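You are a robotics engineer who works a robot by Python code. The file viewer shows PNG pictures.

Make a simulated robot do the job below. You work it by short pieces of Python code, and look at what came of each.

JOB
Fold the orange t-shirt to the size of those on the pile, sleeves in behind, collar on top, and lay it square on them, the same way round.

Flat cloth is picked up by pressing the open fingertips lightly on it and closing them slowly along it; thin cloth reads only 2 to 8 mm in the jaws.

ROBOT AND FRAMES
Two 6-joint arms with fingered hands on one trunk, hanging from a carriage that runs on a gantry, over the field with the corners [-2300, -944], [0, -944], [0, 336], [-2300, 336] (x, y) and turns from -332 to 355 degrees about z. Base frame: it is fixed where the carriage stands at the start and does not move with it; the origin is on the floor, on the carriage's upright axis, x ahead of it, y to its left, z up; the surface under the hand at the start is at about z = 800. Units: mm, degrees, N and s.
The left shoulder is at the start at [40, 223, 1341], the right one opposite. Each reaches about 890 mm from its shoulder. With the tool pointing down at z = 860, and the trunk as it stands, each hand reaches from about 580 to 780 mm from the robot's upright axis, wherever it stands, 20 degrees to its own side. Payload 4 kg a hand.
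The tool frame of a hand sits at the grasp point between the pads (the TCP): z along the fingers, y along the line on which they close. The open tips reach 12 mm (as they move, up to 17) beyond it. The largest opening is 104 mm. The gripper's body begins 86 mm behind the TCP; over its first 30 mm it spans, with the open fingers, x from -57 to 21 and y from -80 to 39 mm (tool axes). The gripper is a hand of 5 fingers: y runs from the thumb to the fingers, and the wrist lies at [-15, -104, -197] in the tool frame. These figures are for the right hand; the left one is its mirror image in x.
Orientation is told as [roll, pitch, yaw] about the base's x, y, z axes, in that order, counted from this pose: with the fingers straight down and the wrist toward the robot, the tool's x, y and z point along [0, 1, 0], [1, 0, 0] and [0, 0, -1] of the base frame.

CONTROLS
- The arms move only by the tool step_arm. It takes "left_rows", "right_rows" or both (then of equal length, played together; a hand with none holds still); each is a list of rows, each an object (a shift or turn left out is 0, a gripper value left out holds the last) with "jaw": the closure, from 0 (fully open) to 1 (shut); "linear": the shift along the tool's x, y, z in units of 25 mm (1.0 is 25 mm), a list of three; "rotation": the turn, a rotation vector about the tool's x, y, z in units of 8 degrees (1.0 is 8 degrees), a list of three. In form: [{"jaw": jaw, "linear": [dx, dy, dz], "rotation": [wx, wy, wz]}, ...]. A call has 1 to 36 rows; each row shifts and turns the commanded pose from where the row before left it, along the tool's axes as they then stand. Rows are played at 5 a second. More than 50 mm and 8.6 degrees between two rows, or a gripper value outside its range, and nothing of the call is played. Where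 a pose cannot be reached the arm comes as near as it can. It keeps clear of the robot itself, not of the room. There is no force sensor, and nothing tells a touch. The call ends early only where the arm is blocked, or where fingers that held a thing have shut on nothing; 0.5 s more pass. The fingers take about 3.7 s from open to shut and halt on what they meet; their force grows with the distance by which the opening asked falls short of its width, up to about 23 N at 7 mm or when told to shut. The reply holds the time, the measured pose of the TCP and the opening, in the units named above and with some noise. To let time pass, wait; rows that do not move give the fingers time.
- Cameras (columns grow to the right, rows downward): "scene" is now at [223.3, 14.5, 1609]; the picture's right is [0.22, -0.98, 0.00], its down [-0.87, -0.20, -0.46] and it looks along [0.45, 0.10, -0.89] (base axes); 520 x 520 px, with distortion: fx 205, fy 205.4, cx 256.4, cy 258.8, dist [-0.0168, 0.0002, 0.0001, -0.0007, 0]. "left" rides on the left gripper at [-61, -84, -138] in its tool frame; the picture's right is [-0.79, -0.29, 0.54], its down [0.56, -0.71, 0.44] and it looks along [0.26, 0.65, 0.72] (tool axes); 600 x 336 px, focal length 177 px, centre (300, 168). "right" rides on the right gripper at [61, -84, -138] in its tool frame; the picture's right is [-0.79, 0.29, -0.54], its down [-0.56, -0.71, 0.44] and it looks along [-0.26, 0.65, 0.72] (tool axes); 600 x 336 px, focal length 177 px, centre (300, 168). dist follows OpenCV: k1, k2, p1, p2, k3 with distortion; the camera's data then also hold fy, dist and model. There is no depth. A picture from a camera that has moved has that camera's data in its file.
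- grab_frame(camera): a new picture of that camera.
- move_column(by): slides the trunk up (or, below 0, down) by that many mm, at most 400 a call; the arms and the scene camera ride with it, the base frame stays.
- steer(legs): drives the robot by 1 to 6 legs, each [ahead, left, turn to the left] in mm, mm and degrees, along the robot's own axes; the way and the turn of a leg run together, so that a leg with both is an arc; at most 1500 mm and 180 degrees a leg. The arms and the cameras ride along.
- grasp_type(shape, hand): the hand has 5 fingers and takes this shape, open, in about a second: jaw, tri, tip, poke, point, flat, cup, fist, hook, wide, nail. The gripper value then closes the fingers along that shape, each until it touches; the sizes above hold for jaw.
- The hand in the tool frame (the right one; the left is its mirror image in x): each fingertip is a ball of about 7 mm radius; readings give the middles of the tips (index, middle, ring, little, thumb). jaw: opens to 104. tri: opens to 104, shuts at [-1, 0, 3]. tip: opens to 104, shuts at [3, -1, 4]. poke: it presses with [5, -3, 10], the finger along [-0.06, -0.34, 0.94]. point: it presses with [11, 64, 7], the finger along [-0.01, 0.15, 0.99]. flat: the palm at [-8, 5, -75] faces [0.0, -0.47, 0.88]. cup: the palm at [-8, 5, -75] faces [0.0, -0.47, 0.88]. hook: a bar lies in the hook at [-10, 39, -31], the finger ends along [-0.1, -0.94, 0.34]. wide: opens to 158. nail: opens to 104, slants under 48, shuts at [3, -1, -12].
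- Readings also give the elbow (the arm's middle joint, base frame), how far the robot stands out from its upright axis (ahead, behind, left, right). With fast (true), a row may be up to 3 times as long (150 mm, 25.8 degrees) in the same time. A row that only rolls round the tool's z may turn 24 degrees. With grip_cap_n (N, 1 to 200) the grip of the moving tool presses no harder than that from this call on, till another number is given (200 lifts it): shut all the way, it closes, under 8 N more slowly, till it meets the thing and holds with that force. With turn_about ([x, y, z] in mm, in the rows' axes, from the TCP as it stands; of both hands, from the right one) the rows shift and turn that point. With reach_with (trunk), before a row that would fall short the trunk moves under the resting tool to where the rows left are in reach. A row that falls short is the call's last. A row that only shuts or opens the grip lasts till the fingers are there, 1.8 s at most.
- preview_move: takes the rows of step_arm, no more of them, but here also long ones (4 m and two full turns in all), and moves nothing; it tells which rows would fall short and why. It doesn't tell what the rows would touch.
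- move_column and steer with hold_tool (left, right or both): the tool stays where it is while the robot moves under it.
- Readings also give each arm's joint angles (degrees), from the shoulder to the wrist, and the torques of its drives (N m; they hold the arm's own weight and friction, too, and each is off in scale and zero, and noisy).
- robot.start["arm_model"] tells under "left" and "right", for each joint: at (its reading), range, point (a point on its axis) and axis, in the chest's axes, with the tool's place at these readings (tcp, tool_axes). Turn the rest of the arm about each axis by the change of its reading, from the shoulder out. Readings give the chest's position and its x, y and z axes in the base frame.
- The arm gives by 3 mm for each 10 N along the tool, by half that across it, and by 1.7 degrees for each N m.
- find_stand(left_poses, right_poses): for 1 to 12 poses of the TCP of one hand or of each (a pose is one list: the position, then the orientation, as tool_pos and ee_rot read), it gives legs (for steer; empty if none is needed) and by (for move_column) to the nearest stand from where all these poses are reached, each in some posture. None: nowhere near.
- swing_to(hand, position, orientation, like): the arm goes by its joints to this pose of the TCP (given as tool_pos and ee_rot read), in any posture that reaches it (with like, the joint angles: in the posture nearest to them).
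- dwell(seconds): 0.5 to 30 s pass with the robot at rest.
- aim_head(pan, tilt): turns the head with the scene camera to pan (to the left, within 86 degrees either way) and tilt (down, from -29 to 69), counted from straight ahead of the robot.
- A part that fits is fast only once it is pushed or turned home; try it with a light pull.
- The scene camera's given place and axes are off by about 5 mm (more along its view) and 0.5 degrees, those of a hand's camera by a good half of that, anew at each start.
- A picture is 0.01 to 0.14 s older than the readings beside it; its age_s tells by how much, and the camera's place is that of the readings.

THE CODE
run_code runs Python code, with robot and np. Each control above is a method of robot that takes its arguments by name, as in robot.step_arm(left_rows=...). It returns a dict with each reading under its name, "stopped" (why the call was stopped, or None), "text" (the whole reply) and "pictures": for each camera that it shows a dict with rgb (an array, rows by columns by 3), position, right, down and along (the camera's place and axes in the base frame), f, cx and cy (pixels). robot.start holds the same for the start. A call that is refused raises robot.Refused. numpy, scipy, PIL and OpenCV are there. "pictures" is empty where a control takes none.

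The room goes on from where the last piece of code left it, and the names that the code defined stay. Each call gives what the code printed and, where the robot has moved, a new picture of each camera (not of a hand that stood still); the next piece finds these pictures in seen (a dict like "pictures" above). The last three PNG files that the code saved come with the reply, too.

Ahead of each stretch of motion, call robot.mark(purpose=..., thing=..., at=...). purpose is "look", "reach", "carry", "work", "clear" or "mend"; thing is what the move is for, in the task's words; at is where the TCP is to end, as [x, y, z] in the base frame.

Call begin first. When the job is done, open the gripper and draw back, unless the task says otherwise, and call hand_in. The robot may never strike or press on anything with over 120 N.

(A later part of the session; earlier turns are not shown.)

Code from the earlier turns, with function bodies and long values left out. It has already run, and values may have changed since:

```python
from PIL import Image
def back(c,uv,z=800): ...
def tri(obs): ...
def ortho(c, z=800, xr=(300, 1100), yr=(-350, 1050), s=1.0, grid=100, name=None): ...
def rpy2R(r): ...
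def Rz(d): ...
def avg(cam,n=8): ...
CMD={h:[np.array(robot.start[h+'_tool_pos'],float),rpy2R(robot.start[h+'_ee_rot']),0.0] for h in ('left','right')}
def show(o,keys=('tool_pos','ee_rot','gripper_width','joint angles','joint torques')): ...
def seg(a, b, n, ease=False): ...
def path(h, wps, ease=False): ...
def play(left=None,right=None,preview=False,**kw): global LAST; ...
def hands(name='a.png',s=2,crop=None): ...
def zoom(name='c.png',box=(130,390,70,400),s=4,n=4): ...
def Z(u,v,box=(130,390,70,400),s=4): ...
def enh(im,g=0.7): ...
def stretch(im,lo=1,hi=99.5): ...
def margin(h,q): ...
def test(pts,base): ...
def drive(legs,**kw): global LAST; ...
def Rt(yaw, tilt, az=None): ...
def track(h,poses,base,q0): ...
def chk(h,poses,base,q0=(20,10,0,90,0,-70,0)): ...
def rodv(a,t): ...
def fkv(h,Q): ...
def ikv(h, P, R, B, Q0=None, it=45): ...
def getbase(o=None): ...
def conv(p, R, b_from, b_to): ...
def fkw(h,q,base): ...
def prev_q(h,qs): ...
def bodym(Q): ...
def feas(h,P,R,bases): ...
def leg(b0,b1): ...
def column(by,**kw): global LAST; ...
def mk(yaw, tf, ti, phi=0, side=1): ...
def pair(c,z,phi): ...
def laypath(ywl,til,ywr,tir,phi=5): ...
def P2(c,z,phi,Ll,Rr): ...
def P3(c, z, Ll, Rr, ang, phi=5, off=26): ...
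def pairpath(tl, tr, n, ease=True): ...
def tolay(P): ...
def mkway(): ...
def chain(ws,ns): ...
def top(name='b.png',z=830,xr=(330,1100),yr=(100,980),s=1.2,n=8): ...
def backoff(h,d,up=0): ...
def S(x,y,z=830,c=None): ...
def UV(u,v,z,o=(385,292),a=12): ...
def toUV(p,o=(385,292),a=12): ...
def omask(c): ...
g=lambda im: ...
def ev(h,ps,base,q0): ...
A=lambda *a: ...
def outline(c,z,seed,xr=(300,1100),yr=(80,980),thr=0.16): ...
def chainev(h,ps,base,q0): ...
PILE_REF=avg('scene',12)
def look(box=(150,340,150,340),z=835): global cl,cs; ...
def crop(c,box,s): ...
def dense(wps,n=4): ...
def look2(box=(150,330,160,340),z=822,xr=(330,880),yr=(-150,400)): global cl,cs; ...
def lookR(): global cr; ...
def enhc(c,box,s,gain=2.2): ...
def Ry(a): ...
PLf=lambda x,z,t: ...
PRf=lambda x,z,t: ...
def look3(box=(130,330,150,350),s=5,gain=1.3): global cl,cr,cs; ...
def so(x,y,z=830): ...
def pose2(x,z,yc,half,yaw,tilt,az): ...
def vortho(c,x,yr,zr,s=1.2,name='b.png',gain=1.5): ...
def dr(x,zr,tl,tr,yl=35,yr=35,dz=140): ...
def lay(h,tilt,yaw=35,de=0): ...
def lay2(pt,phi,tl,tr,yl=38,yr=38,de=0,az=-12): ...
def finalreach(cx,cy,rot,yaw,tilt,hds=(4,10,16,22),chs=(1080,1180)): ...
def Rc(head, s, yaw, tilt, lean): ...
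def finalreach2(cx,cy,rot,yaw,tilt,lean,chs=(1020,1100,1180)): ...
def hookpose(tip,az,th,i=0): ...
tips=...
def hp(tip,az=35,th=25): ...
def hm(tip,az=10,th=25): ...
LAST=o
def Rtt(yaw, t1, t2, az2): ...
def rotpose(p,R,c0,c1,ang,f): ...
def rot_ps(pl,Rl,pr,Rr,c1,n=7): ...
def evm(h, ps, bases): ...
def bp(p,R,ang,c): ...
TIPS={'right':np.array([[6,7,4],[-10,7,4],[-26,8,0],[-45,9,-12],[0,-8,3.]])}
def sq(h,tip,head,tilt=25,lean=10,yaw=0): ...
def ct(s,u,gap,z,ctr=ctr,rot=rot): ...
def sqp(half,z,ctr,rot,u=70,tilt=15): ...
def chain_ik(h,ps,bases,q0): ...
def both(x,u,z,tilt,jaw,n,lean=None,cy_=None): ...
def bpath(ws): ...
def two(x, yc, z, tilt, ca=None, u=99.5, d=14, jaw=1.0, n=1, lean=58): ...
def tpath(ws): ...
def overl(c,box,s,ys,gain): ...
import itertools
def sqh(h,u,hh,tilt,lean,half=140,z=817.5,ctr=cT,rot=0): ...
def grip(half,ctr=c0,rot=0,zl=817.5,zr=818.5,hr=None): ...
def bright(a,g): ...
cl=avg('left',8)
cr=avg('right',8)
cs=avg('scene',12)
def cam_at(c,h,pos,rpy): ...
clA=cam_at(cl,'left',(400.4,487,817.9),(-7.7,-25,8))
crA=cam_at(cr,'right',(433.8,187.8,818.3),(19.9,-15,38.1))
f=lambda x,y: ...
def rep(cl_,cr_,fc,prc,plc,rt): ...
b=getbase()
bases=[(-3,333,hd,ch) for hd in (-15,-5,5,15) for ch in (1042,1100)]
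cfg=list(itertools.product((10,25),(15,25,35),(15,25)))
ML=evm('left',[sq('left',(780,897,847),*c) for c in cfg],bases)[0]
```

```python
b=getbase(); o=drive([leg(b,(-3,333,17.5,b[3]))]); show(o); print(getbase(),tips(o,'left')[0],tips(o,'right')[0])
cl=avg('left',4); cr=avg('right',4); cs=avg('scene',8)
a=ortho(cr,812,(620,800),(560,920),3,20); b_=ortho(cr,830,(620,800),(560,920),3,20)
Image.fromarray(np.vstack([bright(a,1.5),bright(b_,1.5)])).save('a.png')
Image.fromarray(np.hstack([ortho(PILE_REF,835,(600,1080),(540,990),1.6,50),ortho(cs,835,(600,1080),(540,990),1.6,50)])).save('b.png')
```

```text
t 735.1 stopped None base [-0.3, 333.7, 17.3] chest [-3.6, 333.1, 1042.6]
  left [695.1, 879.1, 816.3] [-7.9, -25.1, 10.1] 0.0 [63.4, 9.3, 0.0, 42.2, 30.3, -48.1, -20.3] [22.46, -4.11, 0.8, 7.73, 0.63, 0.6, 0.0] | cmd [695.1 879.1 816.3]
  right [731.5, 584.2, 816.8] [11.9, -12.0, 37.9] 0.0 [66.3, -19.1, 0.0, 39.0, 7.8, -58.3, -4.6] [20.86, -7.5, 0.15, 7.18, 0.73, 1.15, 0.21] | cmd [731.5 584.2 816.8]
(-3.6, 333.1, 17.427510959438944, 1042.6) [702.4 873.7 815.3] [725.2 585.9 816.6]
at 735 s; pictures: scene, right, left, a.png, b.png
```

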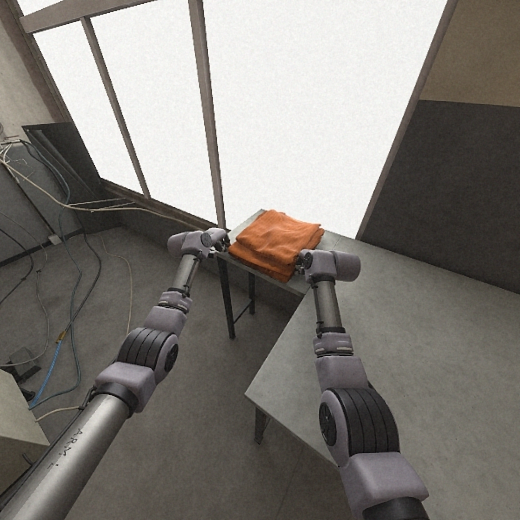

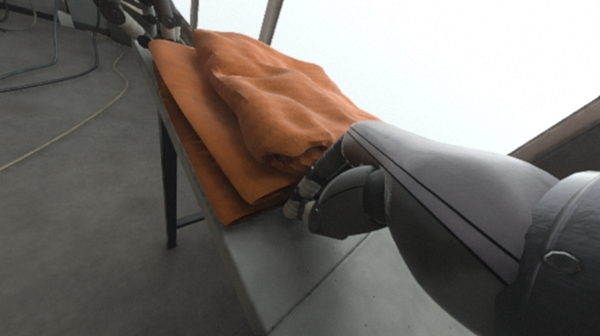

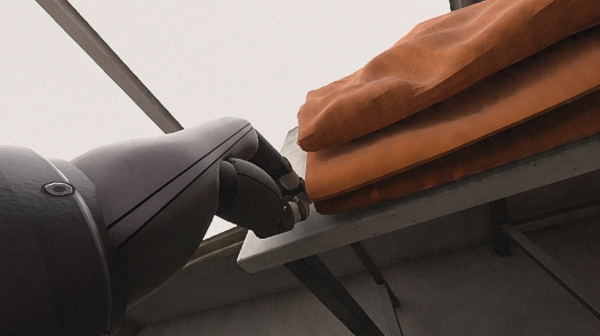

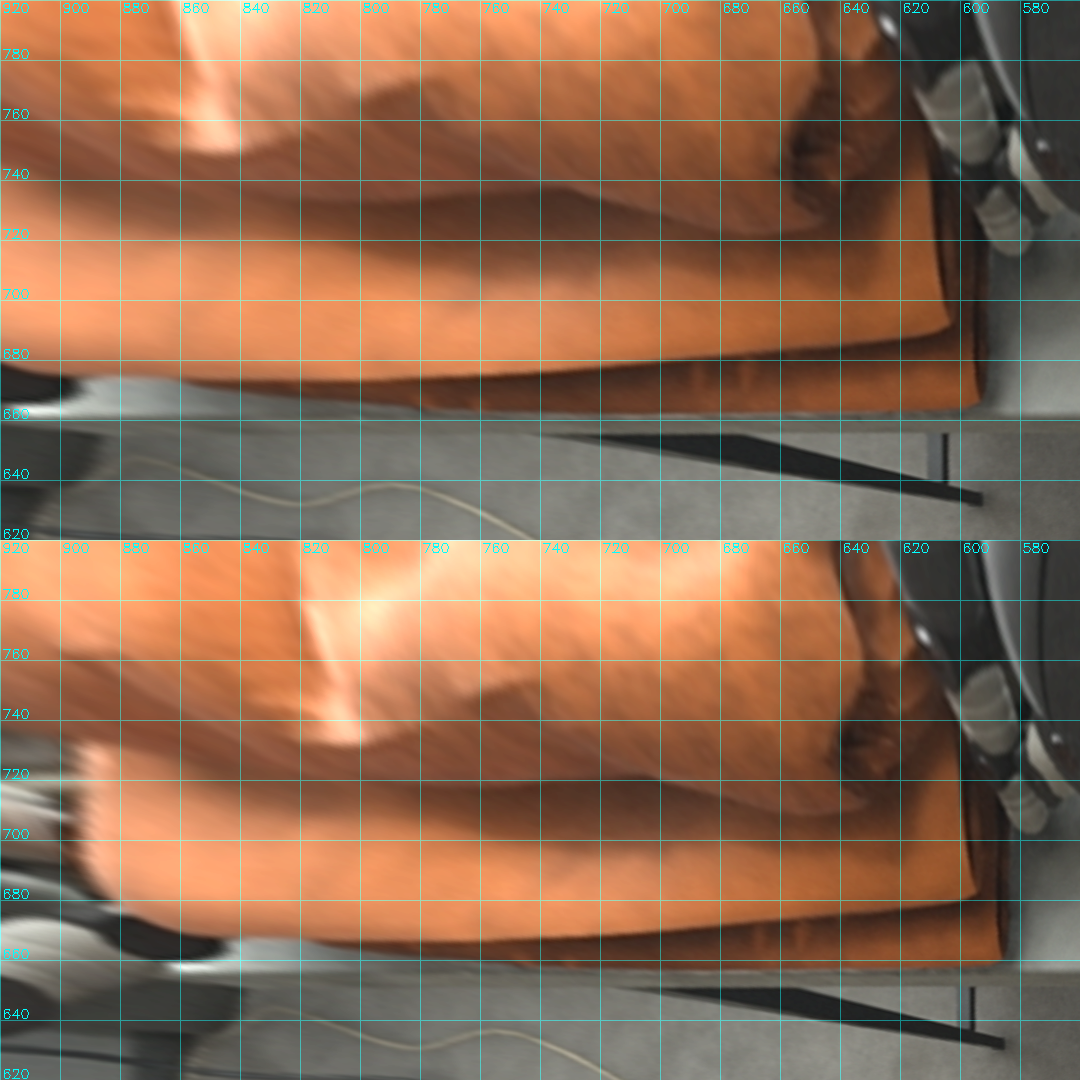

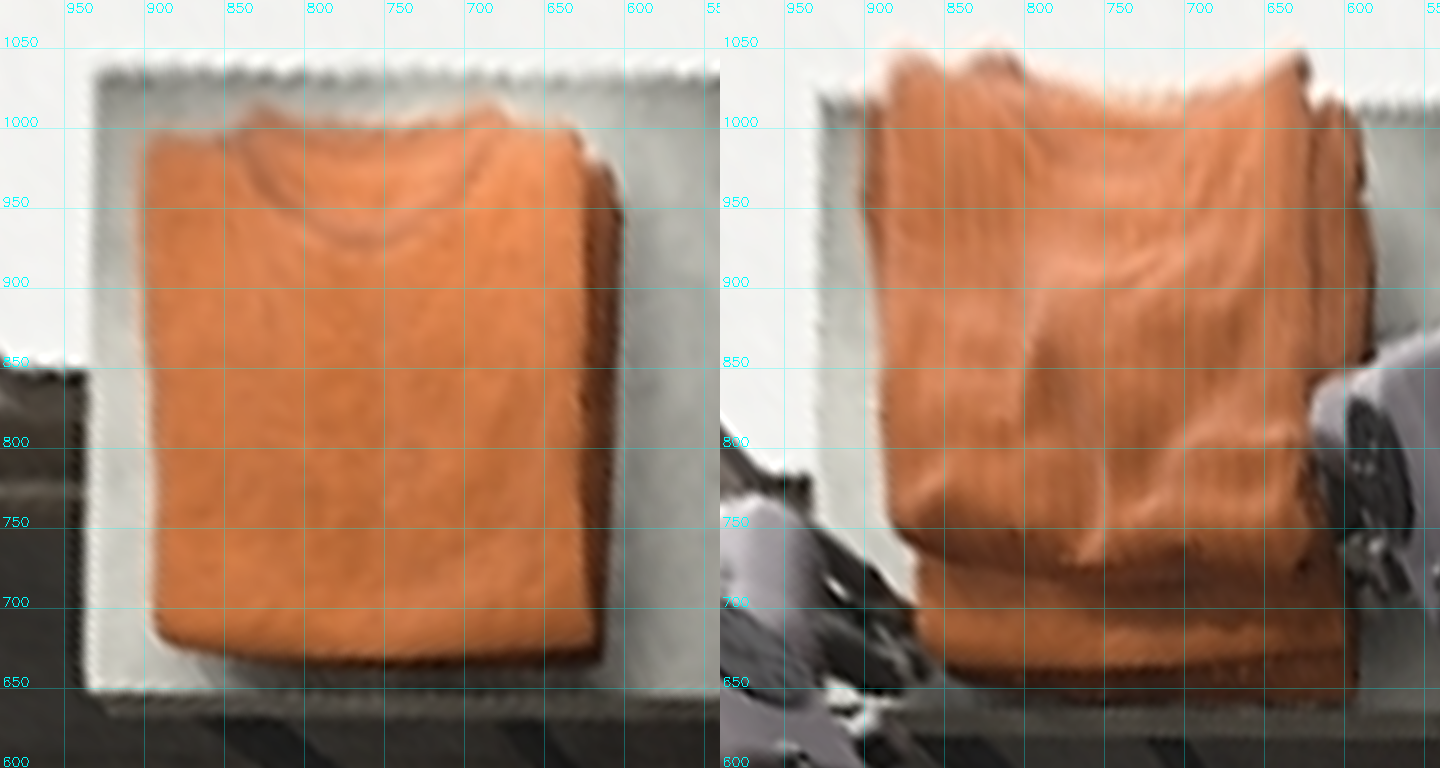

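```python
for d in (A(6,25,0),A(4,24,0),A(3,22,0),A(2,20,0)):
    pl=CMD['left'][0]+A(0.5,-3.5,-0.8); pr=CMD['right'][0]+A(-0.5,2.5,-0.8)
    L=path('left',[(pl,None,None,1),(pl+d,None,None,8)]); R=path('right',[(pr,None,None,1),(pr+d,None,None,8)])
    t=play(L,R,preview=True); print(d,t[:120])
    if 'fall short' not in t: break
if 'fall short' not in t:
    robot.mark(purpose='carry',thing='pile of folded shirts with the orange t-shirt, back to its place',at=[float(x) for x in (pl+d).round()])
    o=play(L,R); show(o); print(tips(o,'left')[0],tips(o,'right')[0])
    cl=avg('left',4); cr=avg('right',4); cs=avg('scene',8)
    a=ortho(cr,812,(620,800),(580,940),3,20); b_=ortho(cr,830,(620,800),(580,940),3,20)
    Image.fromarray(np.vstack([bright(a,1.5),bright(b_,1.5)])).save('a.png')
    Image.fromarray(np.hstack([ortho(PILE_REF,835,(600,1080),(540,990),1.6,50),ortho(cs,835,(600,1080),(540,990),1.6,50)])).save('b.png')
```

```text
[ 6. 25.  0.] every row is in reach
left fingertips at the last pose, as now bent (base frame): [[709.0, 893.0, 814.0], [706.0, 908.0,
t 740.0 stopped None base [-0.3, 334.1, 17.3] chest [-3.4, 332.9, 1044.3]
  left [701.3, 902.2, 816.1] [-7.8, -25.2, 10.3] 0.0 [73.3, 10.8, 0.0, 22.8, 36.7, -41.1, -30.3] [21.99, -7.2, 0.57, 6.83, 1.0, -0.65, 0.16] | cmd [701.6 900.6 815.5]
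  right [738.2, 608.2, 816.7] [11.7, -11.9, 37.8] 0.0 [78.7, -19.7, 0.0, 13.8, 10.8, -44.7, -4.2] [21.1, -10.28, 0.2, 7.24, 1.06, 1.27, 0.38] | cmd [737.  611.7 816. ]
[708.6 896.9 815.1] [730.4 609.2 816.7]
at 740 s; pictures: scene, right, left, a.png, b.png
```

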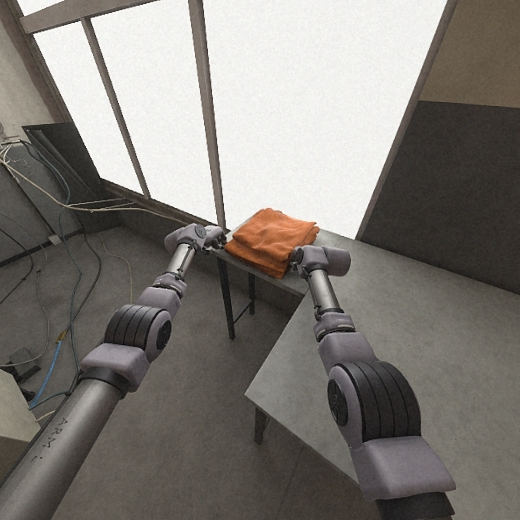

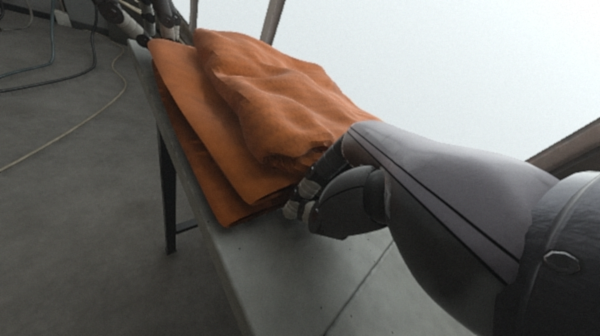

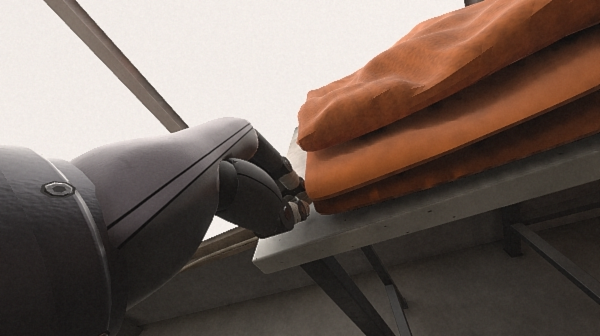

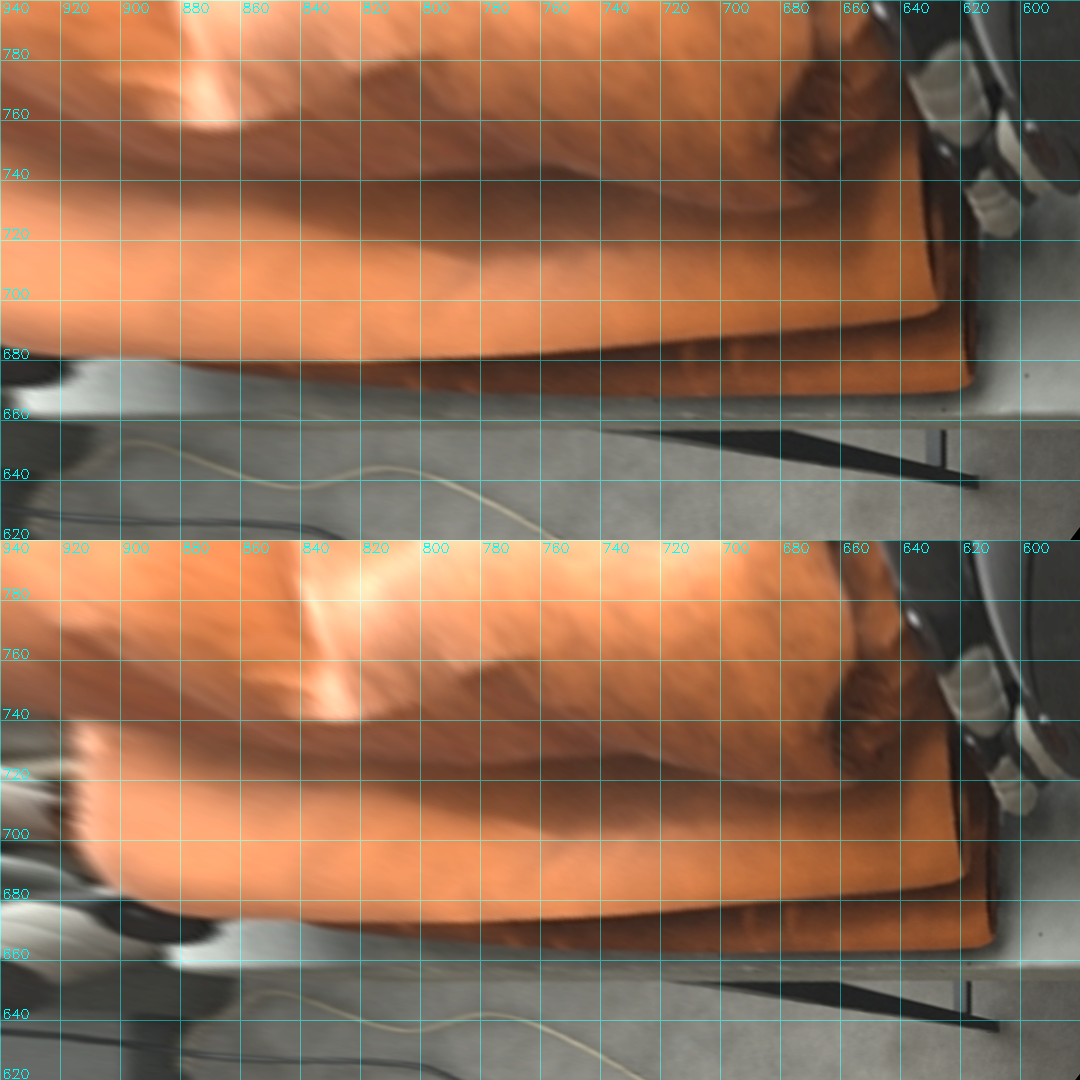

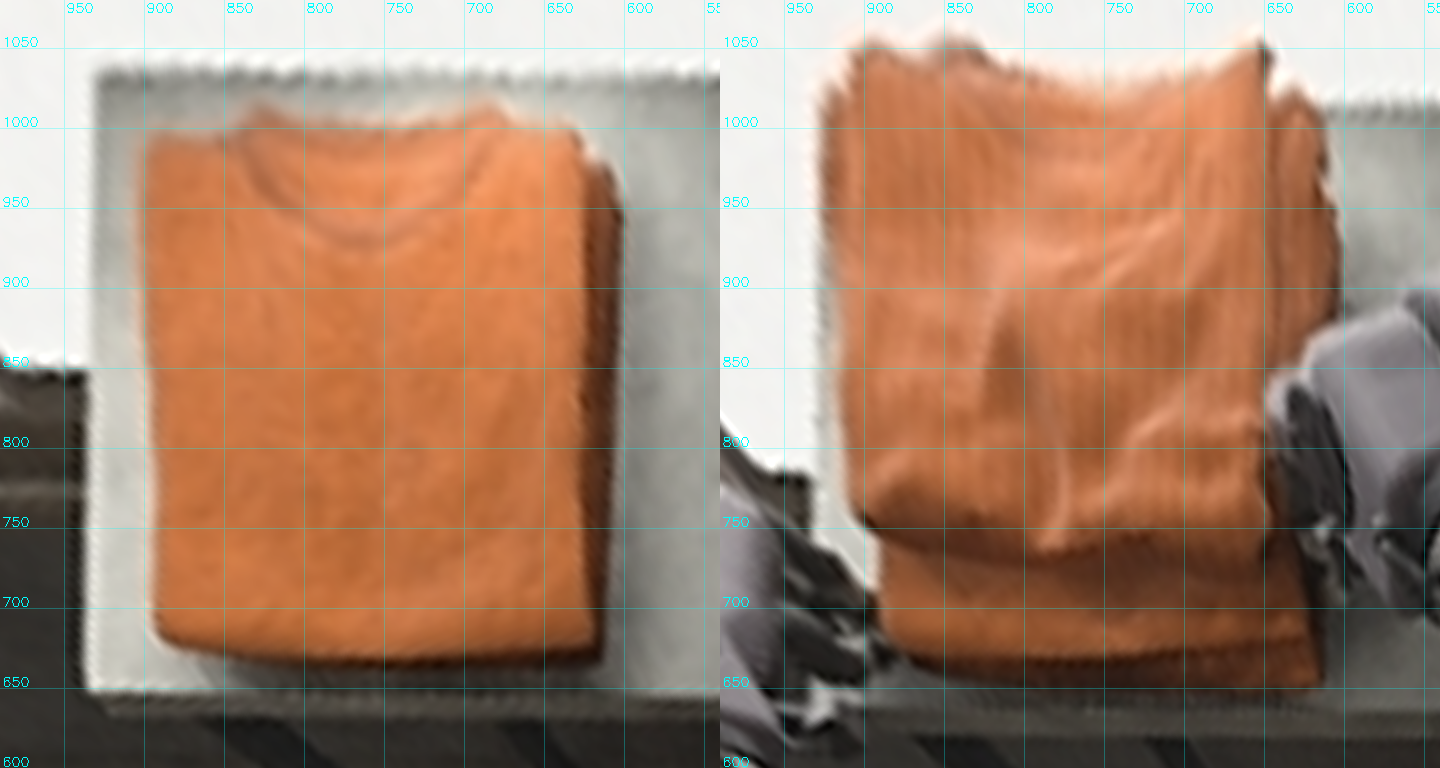

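```python
robot.mark(purpose='clear',thing='pile of folded shirts',at=[685,912,900])
pl=CMD['left'][0]; pr=CMD['right'][0]
L=path('left',[(pl+A(-4,9,0),None,None,2),(pl+A(-14,15,12),None,None,2),(A(682,915,905),None,None,5)])
R=path('right',[(pr+A(-1,-14,0),None,None,2),(pr+A(-8,-32,14),None,None,2),(A(670,500,935),None,None,5)])
t=play(L,R,preview=True); print(t[:200])
if 'fall short' not in t:
    o=play(L,R); show(o)
    b=getbase()
    for hd in (10,0,-8): print(hd,ev('left',[(CMD['left'][0],CMD['left'][1])],(b[0],b[1],hd,b[3]),LAST['left_joint angles'])[:2])
    look3(box=(190,320,190,350),s=7)
```

```text
every row is in reach
left fingertips at the last pose, as now bent (base frame): [[690.0, 907.0, 904.0], [687.0, 923.0, 901.0], [684.0, 939.0, 902.0], [677.0, 958.0, 912.0], [679.0, 913.0, 902.0]]
ri
t 742.6 stopped None base [-0.3, 334.1, 17.3] chest [-3.6, 333.1, 1042.7]
  left [682.8, 912.8, 904.3] [-8.0, -25.0, 10.0] 0.0 [71.8, 12.8, 0.0, 41.2, 31.2, -56.4, -19.7] [23.61, 0.0, 0.89, 8.25, -0.2, 1.28, -0.14] | cmd [682. 915. 905.]
  right [668.2, 501.2, 934.5] [12.0, -12.1, 37.9] 0.0 [58.4, -18.8, 0.0, 80.4, 6.4, -92.3, -2.7] [19.34, -3.19, 0.23, 5.0, -0.2, 0.73, 0.08] | cmd [670. 500. 935.]
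10 (array([46.5]), array([[ 62.1,  23.5,   0. ,  57.5,  34.2, -61.9, -12.8]]))
0 (array([52.6]), array([[ 48.7,  41.1,   0. ,  72. ,  42.9, -62.4,  -2.4]]))
-8 (array([61.9]), array([[ 30.4,  61.3,   0. ,  80.6,  54.9, -53.1,  10.2]]))
at 743 s; pictures: scene, right, left, a.png, c.png
```

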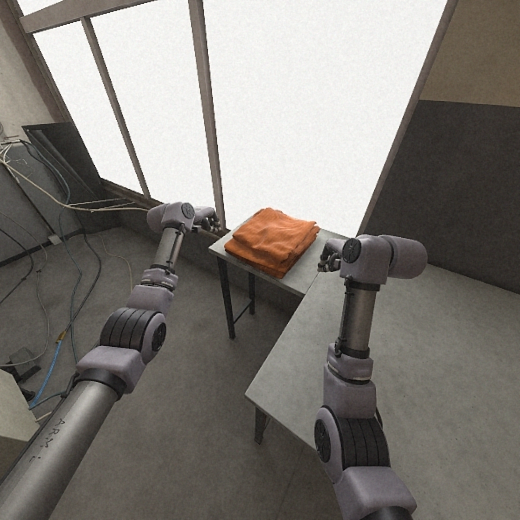

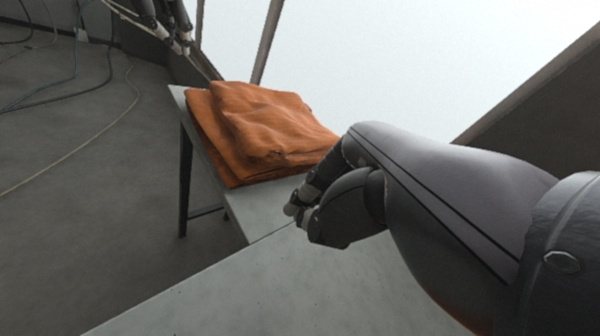

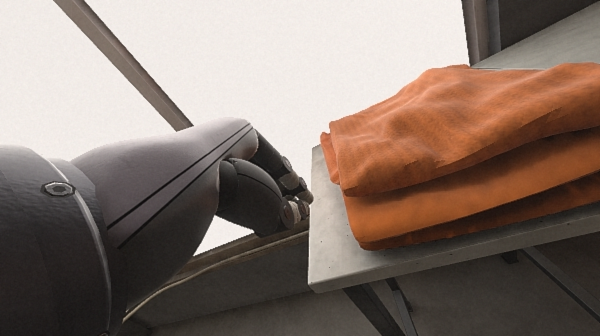

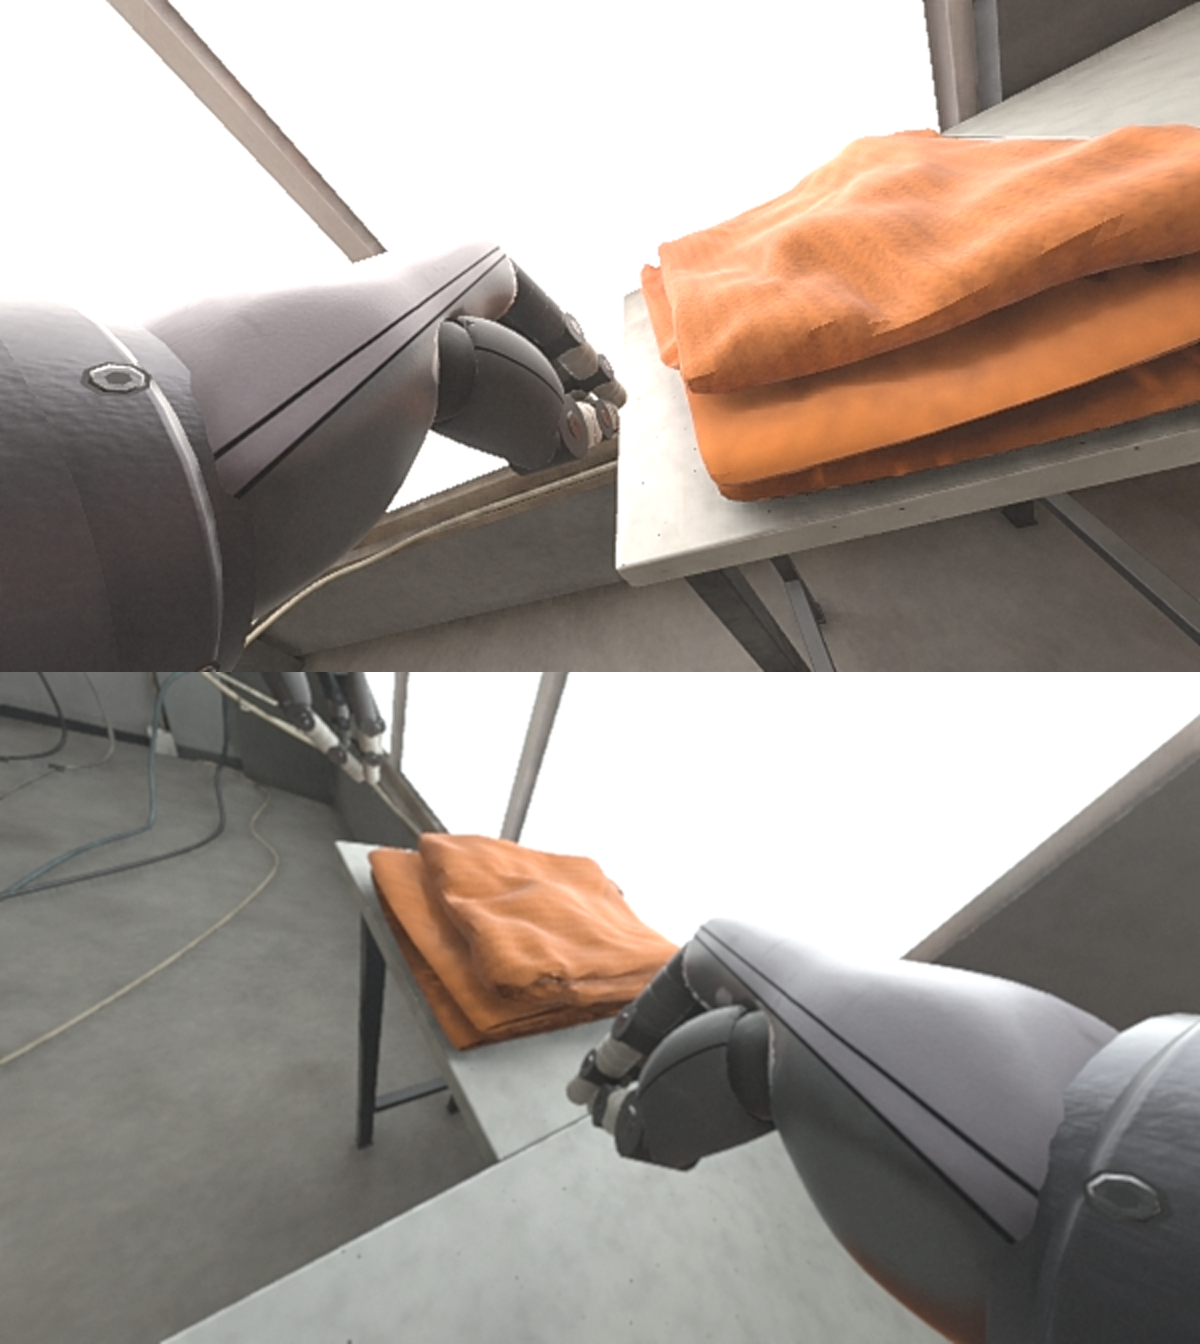

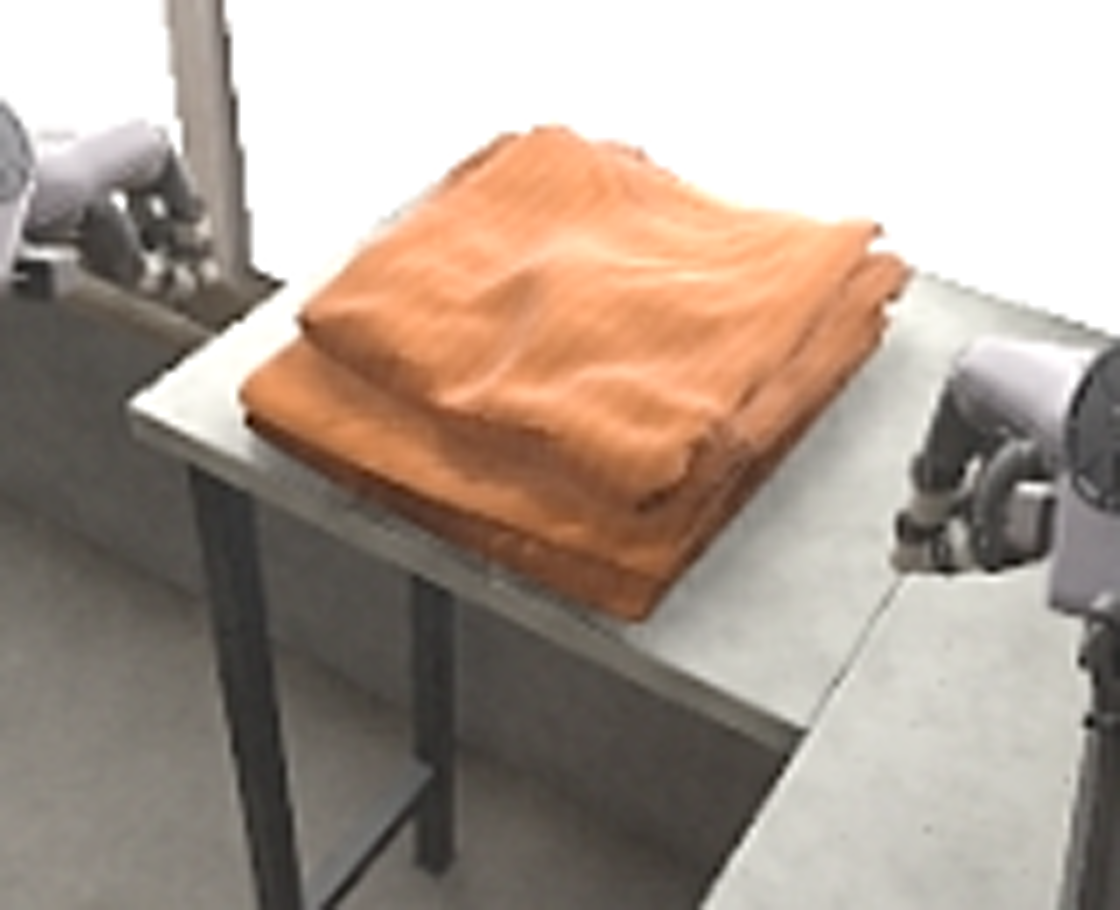

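```python
g=lambda x,y:(190+x/7-.5,190+y/7-.5)
F={}
F['left fold']=tri([(cl,f(683,375)),(cr,f(420,836)),(cs,g(300,320))])
F['plate L']=tri([(cl,f(712,475)),(cr,f(371,856)),(cs,g(243,398))])
F['plate R']=tri([(cr,f(480,1032)),(cs,g(672,575))])
F['right tip']=tri([(cr,f(497,993)),(cs,g(640,505))])
F['far R sh']=tri([(cl,f(932,131)),(cs,g(878,228))])
F['far L sh']=tri([(cl,f(663,245)),(cr,f(592,859)),(cs,g(560,128))])
F['hem L']=tri([(cl,f(642,267)),(cs,g(508,135))])
F['lower R']=tri([(cr,f(458,1049)),(cs,g(645,620))])
Pl=F['plate L'][0];Pr=F['plate R'][0]; d=Pl-Pr; ang=np.degrees(np.arctan2(-d[0],d[1])); print(ang)
for k,(p,e) in F.items(): print(k,p,Rz(-ang)@(p-(Pl+Pr)/2),e)
a=ortho(cl,845,(660,1060),(820,960),3,20); Image.fromarray(bright(a,1.3)).save('b.png')
```

```text
0.3460909354309464
left fold [728.7 879.6 865. ] [ 45.3 128.6  31.1] [array([3.5, 3.8]), array([ 0.9, -0.6]), array([-0.2, -1. ])]
plate L [683.4 886.3 831.7] [ -0.  135.6  -2.2] [array([2. , 4.1]), array([ 1.4, -0.9]), array([ 0.1, -0.2])]
plate R [685.  615.1 836.1] [  -0.  -135.6    2.2] [array([ 0.5, -1.2]), array([0.1, 0.5])]
right tip [718.1 651.3 838.3] [ 33.2 -99.7   4.4] [array([ 0.6, -1. ]), array([0. , 0.6])]
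far R sh [947.5 622.2 875.9] [ 262.4 -130.1   42. ] [array([-7. , -6.8]), array([-0.4,  4.3])]
far L sh [989.6 868.3 870.9] [306.1 115.7  37.1] [array([ 1.1, -0.5]), array([0.7, 1. ]), array([-1.2, -0.5])]
hem L [990.4 904.7 855.5] [307.1 152.1  21.7] [array([1.1, 0.7]), array([-0.2, -0.7])]
lower R [674.2 621.6 809.9] [ -10.8 -129.   -23.9] [array([ 0.3, -1.1]), array([0.2, 0.5])]
at 743 s; pictures: b.png
```

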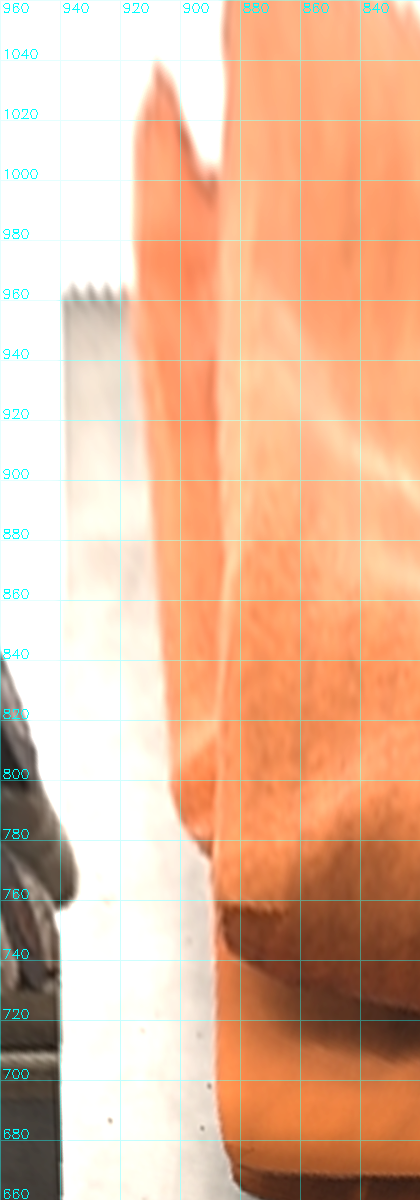

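```python
b=getbase()
pp=[sq('left',p,12,25,22) for p in ((805,892,895),(803,887,846.5),(772,886,846.5),(760,905,890))]
for hd in (-12,-18,-24):
    m,Q,pts=ev('left',pp,(b[0],b[1],hd,b[3]),[30,61,0,80,55,-53,10]); print(hd,m.round(0),Q[1].round(0),pts[1,2].round(0))
    print('   rest',ev('left',[(CMD['left'][0],CMD['left'][1])],(b[0],b[1],hd,b[3]),[30,61,0,80,55,-53,10])[:2])
print((pp[1][0]+TIPS['left']@pp[1][1].T).round(1))
```

```text
-12 [-3. -1. 50. 50.] [ 72.  46.   0.  21.  61. -49. -32.] [364. 737. 996.]
   rest (array([59.5]), array([[  3.3,  83.8,   0. ,  84.5,  67.2, -31.5,  26.5]]))
-18 [38. 39. 57. 57.] [ 50.  57.   0.  41.  71. -49. -19.] [347. 759. 948.]
   rest (array([-145.1]), array([[ -2.6,  90.8,   0. ,  90.3,  75. , -29.3,  29.4]]))
-24 [46. 47. 34. -5.] [ 29.  71.   0.  49.  89. -41. -13.] [330. 785. 958.]
   rest (array([-268.9]), array([[ -7.1,  94. ,   0. ,  96.8,  75.4, -29.9,  37. ]]))
[[803.  887.  846.5]
 [802.4 902.  841.1]
 [800.8 918.4 839.4]
 [795.5 939.9 843.5]
 [789.  890.1 839. ]]
at 743 s; pictures: none, as the robot has not moved
```

```python
for hd in (-8,-10):
  for hh in (18,23,28):
    for tilt,lean in ((18,22),(25,24)):
        pp=[sq('left',p,hh,tilt,lean) for p in ((803,892,890),(803,887,846.5),(772,886,846.5),(760,905,890))]
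        m,Q,pts=ev('left',pp,(b[0],b[1],hd,b[3]),[50,45,0,50,55,-53,-10]); T_=(pp[1][0]+TIPS['left']@pp[1][1].T)
        print(hd,hh,tilt,lean,m.round(0),Q[1].round(0),'thumb',T_[4].round(0),'wrist',(pp[1][0]+pp[1][1]@A(15,-104,-197)).round(0))
```

```text
-8 18 18 22 [-19. -15.  43.  44.] [ 70.  38.   0.  28.  45. -52. -13.] thumb [788. 888. 841.] wrist [621. 927. 982.]
-8 18 25 24 [26. 25. 51. 52.] [ 69.  40.   0.  27.  55. -45. -21.] thumb [789. 889. 839.] wrist [606. 929. 958.]
-8 23 18 22 [22. 24. 50. 51.] [ 71.  38.   0.  26.  39. -47.  -7.] thumb [788. 887. 841.] wrist [618. 911. 982.]
-8 23 25 24 [40. 39. 56. 58.] [ 59.  40.   0.  41.  47. -44.  -4.] thumb [789. 887. 839.] wrist [603. 912. 958.]
-8 28 18 22 [35. 35. 54. 55.] [ 63.  37.   0.  37.  32. -48.   6.] thumb [788. 886. 841.] wrist [617. 895. 982.]
-8 28 25 24 [46. 45. 60. 62.] [ 54.  39.   0.  47.  38. -42.   8.] thumb [789. 886. 839.] wrist [601. 894. 958.]
-10 18 18 22 [-10.  -8.  47.  48.] [ 69.  41.   0.  28.  46. -52. -13.] thumb [788. 888. 841.] wrist [621. 927. 982.]
-10 18 25 24 [34. 33. 54. 55.] [ 62.  44.   0.  35.  56. -46. -16.] thumb [789. 889. 839.] wrist [606. 929. 958.]
-10 23 18 22 [31. 32. 53. 54.] [ 65.  41.   0.  34.  41. -50.  -3.] thumb [788. 887. 841.] wrist [618. 911. 982.]
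-10 23 25 24 [44. 43. 59. 60.] [ 55.  43.   0.  45.  48. -44.  -1.] thumb [789. 887. 839.] wrist [603. 912. 958.]
-10 28 18 22 [40. 40. 57. 57.] [ 59.  40.   0.  42.  34. -49.   9.] thumb [788. 886. 841.] wrist [617. 895. 982.]
-10 28 25 24 [49. 49. 62. 64.] [ 51.  42.   0.  51.  39. -42.  11.] thumb [789. 886. 839.] wrist [601. 894. 958.]
at 743 s; pictures: none, as the robot has not moved
```

```python
robot.mark(purpose='mend',thing='orange t-shirt',at=[803,900,885])
b=getbase(); o=drive([[0,0,-9-b[2]]],hold_tool='left'); show(o)
robot.aim_head(pan=38,tilt=40)
PP=lambda p: sq('left',p,22,20,24)
p,R_=PP((808,896,884))
L=path('left',[(p,R_,1.0,8)],ease=True)
t=play(L,None,preview=True); print(t[:200])
if 'fall short' not in t:
    o=play(L); show(o); print(tips(o,'left'))
    cl=avg('left',6); cs=avg('scene',6)
    Image.fromarray(enhc(cl,(60,300,200,520),4,1.1)).save('a.png')
    a=ortho(cl,845,(660,1000),(820,960),3,20); Image.fromarray(bright(a,1.1)).save('b.png')
```

```text
t 746.8 stopped None base [0.1, 330.7, -9.2] chest [-3.7, 332.9, 1042.8]
  left [683.5, 911.5, 903.7] [-7.9, -25.1, 9.9] 0.0 [26.5, 64.6, 0.0, 81.8, 56.8, -50.3, 12.7] [12.41, 16.15, 0.52, 4.57, -0.7, 1.4, -0.06] | cmd [683.5 911.5 903.7]
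  right [672.4, 182.8, 934.0] [12.0, -12.0, 11.4] 0.0 [58.5, -18.7, 0.0, 80.3, 6.5, -92.4, -2.7] [19.6, -3.72, 0.21, 5.26, -0.38, 0.81, 0.01] | cmd [672.4 182.8 934. ]
every row is in reach
left fingertips at the last pose, as now bent (base frame): [[806.0, 896.0, 884.0], [803.0, 910.0, 878.0], [797.0, 925.0, 874.0], [788.0, 945.0, 879.0], [795.0, 900.0, 881.0]]
t 750.2 stopped None base [0.1, 330.7, -9.2] chest [-3.6, 333.2, 1042.7]
  left [795.9, 900.0, 883.4] [-23.8, -20.2, 21.8] 0.0 [77.3, 40.4, 0.0, 21.1, 42.6, -48.5, -13.4] [19.09, 2.06, 0.69, 8.41, -0.21, 1.04, -0.12] | cmd [798.9 900.  882.7]
  right [672.5, 183.4, 933.9] [12.0, -12.0, 11.4] 0.0 [58.5, -18.7, 0.0, 80.3, 6.5, -92.4, -2.7] [19.91, -2.87, 0.19, 5.24, -0.21, 0.72, 0.08] | cmd [672.4 182.8 934. ]
[[803.6 895.3 883.7]
 [799.2 909.3 877.8]
 [793.6 924.2 873.9]
 [785.6 944.4 879. ]
 [792.5 900.6 880.6]]
at 750 s; pictures: scene, right, left, a.png, b.png
```

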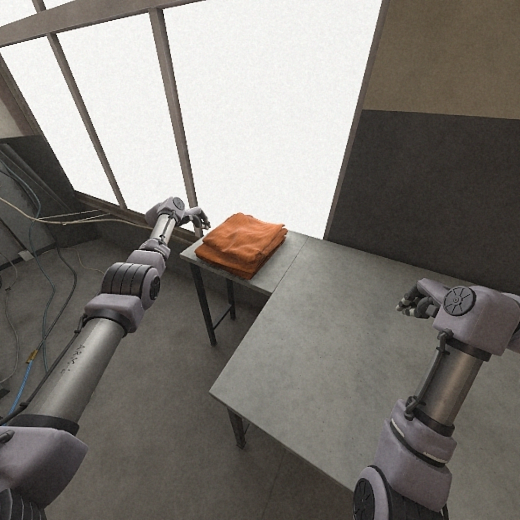

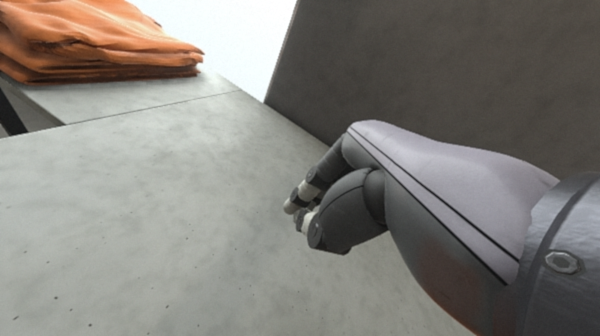

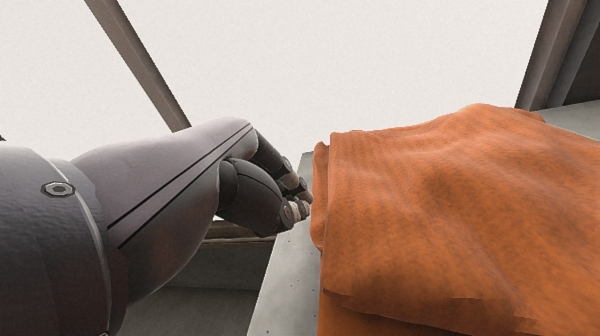

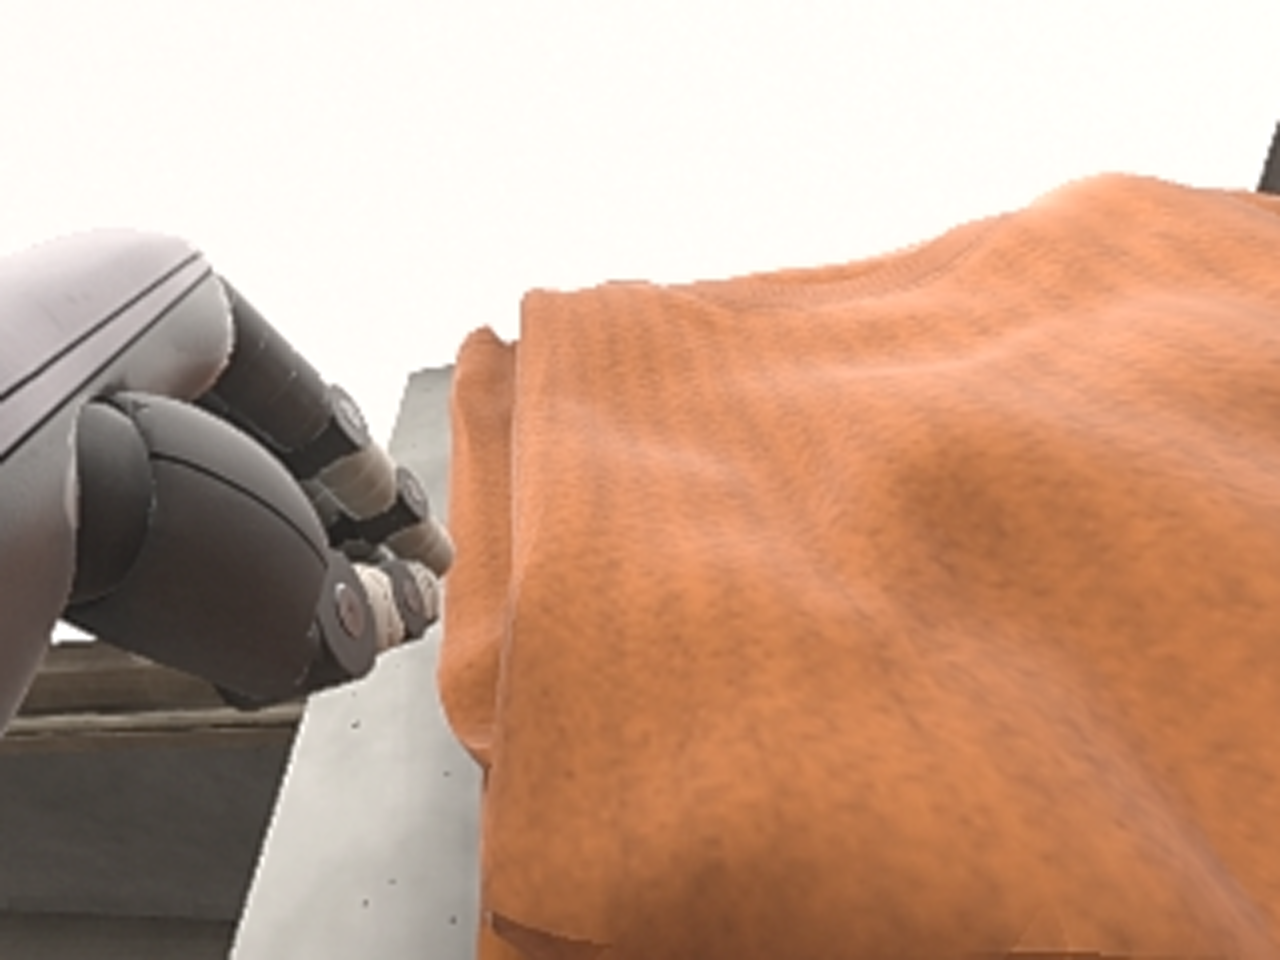

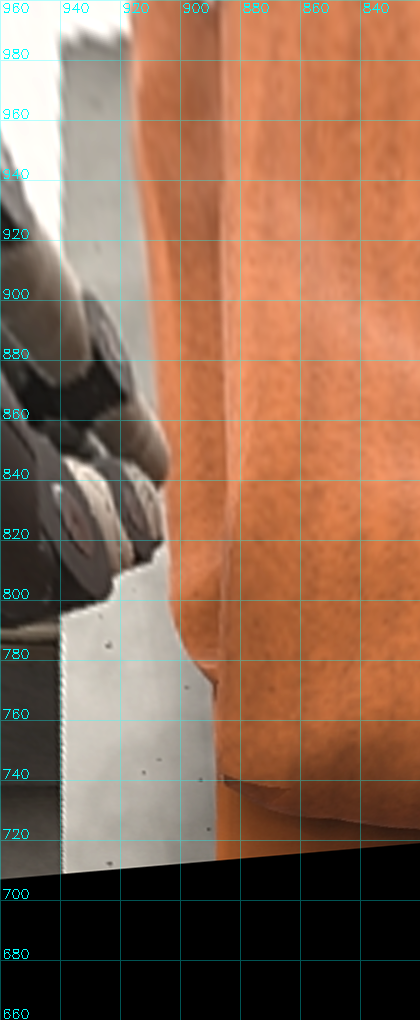

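```python
o0=LAST
L=path('left',[(*PP((806,893,862)),None,3),(*PP((805,888,845)),None,4)])
t=play(L,None,preview=True); print(t[:30])
if 'fall short' not in t:
    o=play(L); show(o); print(tips(o,'left')); print(A(*o['left_joint torques'])-A(*o0['left_joint torques']))
    cl=avg('left',6); cs=avg('scene',6); cr=avg('right',4)
    Image.fromarray(enhc(cl,(60,336,200,520),4,1.1)).save('a.png')
    ob=ortho(cs,850,(620,1080),(560,990),1.6,50); crb=cr
```

```text
every row is in reach
left fin
t 752.2 stopped None base [-0.0, 330.7, -9.2] chest [-3.6, 333.9, 1042.8]
  left [793.0, 894.5, 848.1] [-23.7, -20.4, 22.0] 0.0 [65.9, 40.8, 0.0, 32.3, 45.8, -47.9, -8.1] [15.89, 2.66, 0.6, 6.15, -0.08, 0.46, -0.24] | cmd [795.9 892.  843.7]
  right [672.5, 184.1, 933.8] [12.1, -12.0, 11.4] 0.0 [58.5, -18.7, 0.0, 80.3, 6.5, -92.4, -2.7] [19.38, -3.56, 0.16, 5.37, -0.29, 0.82, 0.03] | cmd [672.4 182.8 934. ]
[[800.8 889.8 848.4]
 [798.1 904.5 843.4]
 [787.  917.7 837.1]
 [779.5 936.8 842.2]
 [795.5 897.5 848.5]]
[-3.2  0.6 -0.1 -2.3  0.1 -0.6 -0.1]
at 752 s; pictures: scene, left, a.png
```

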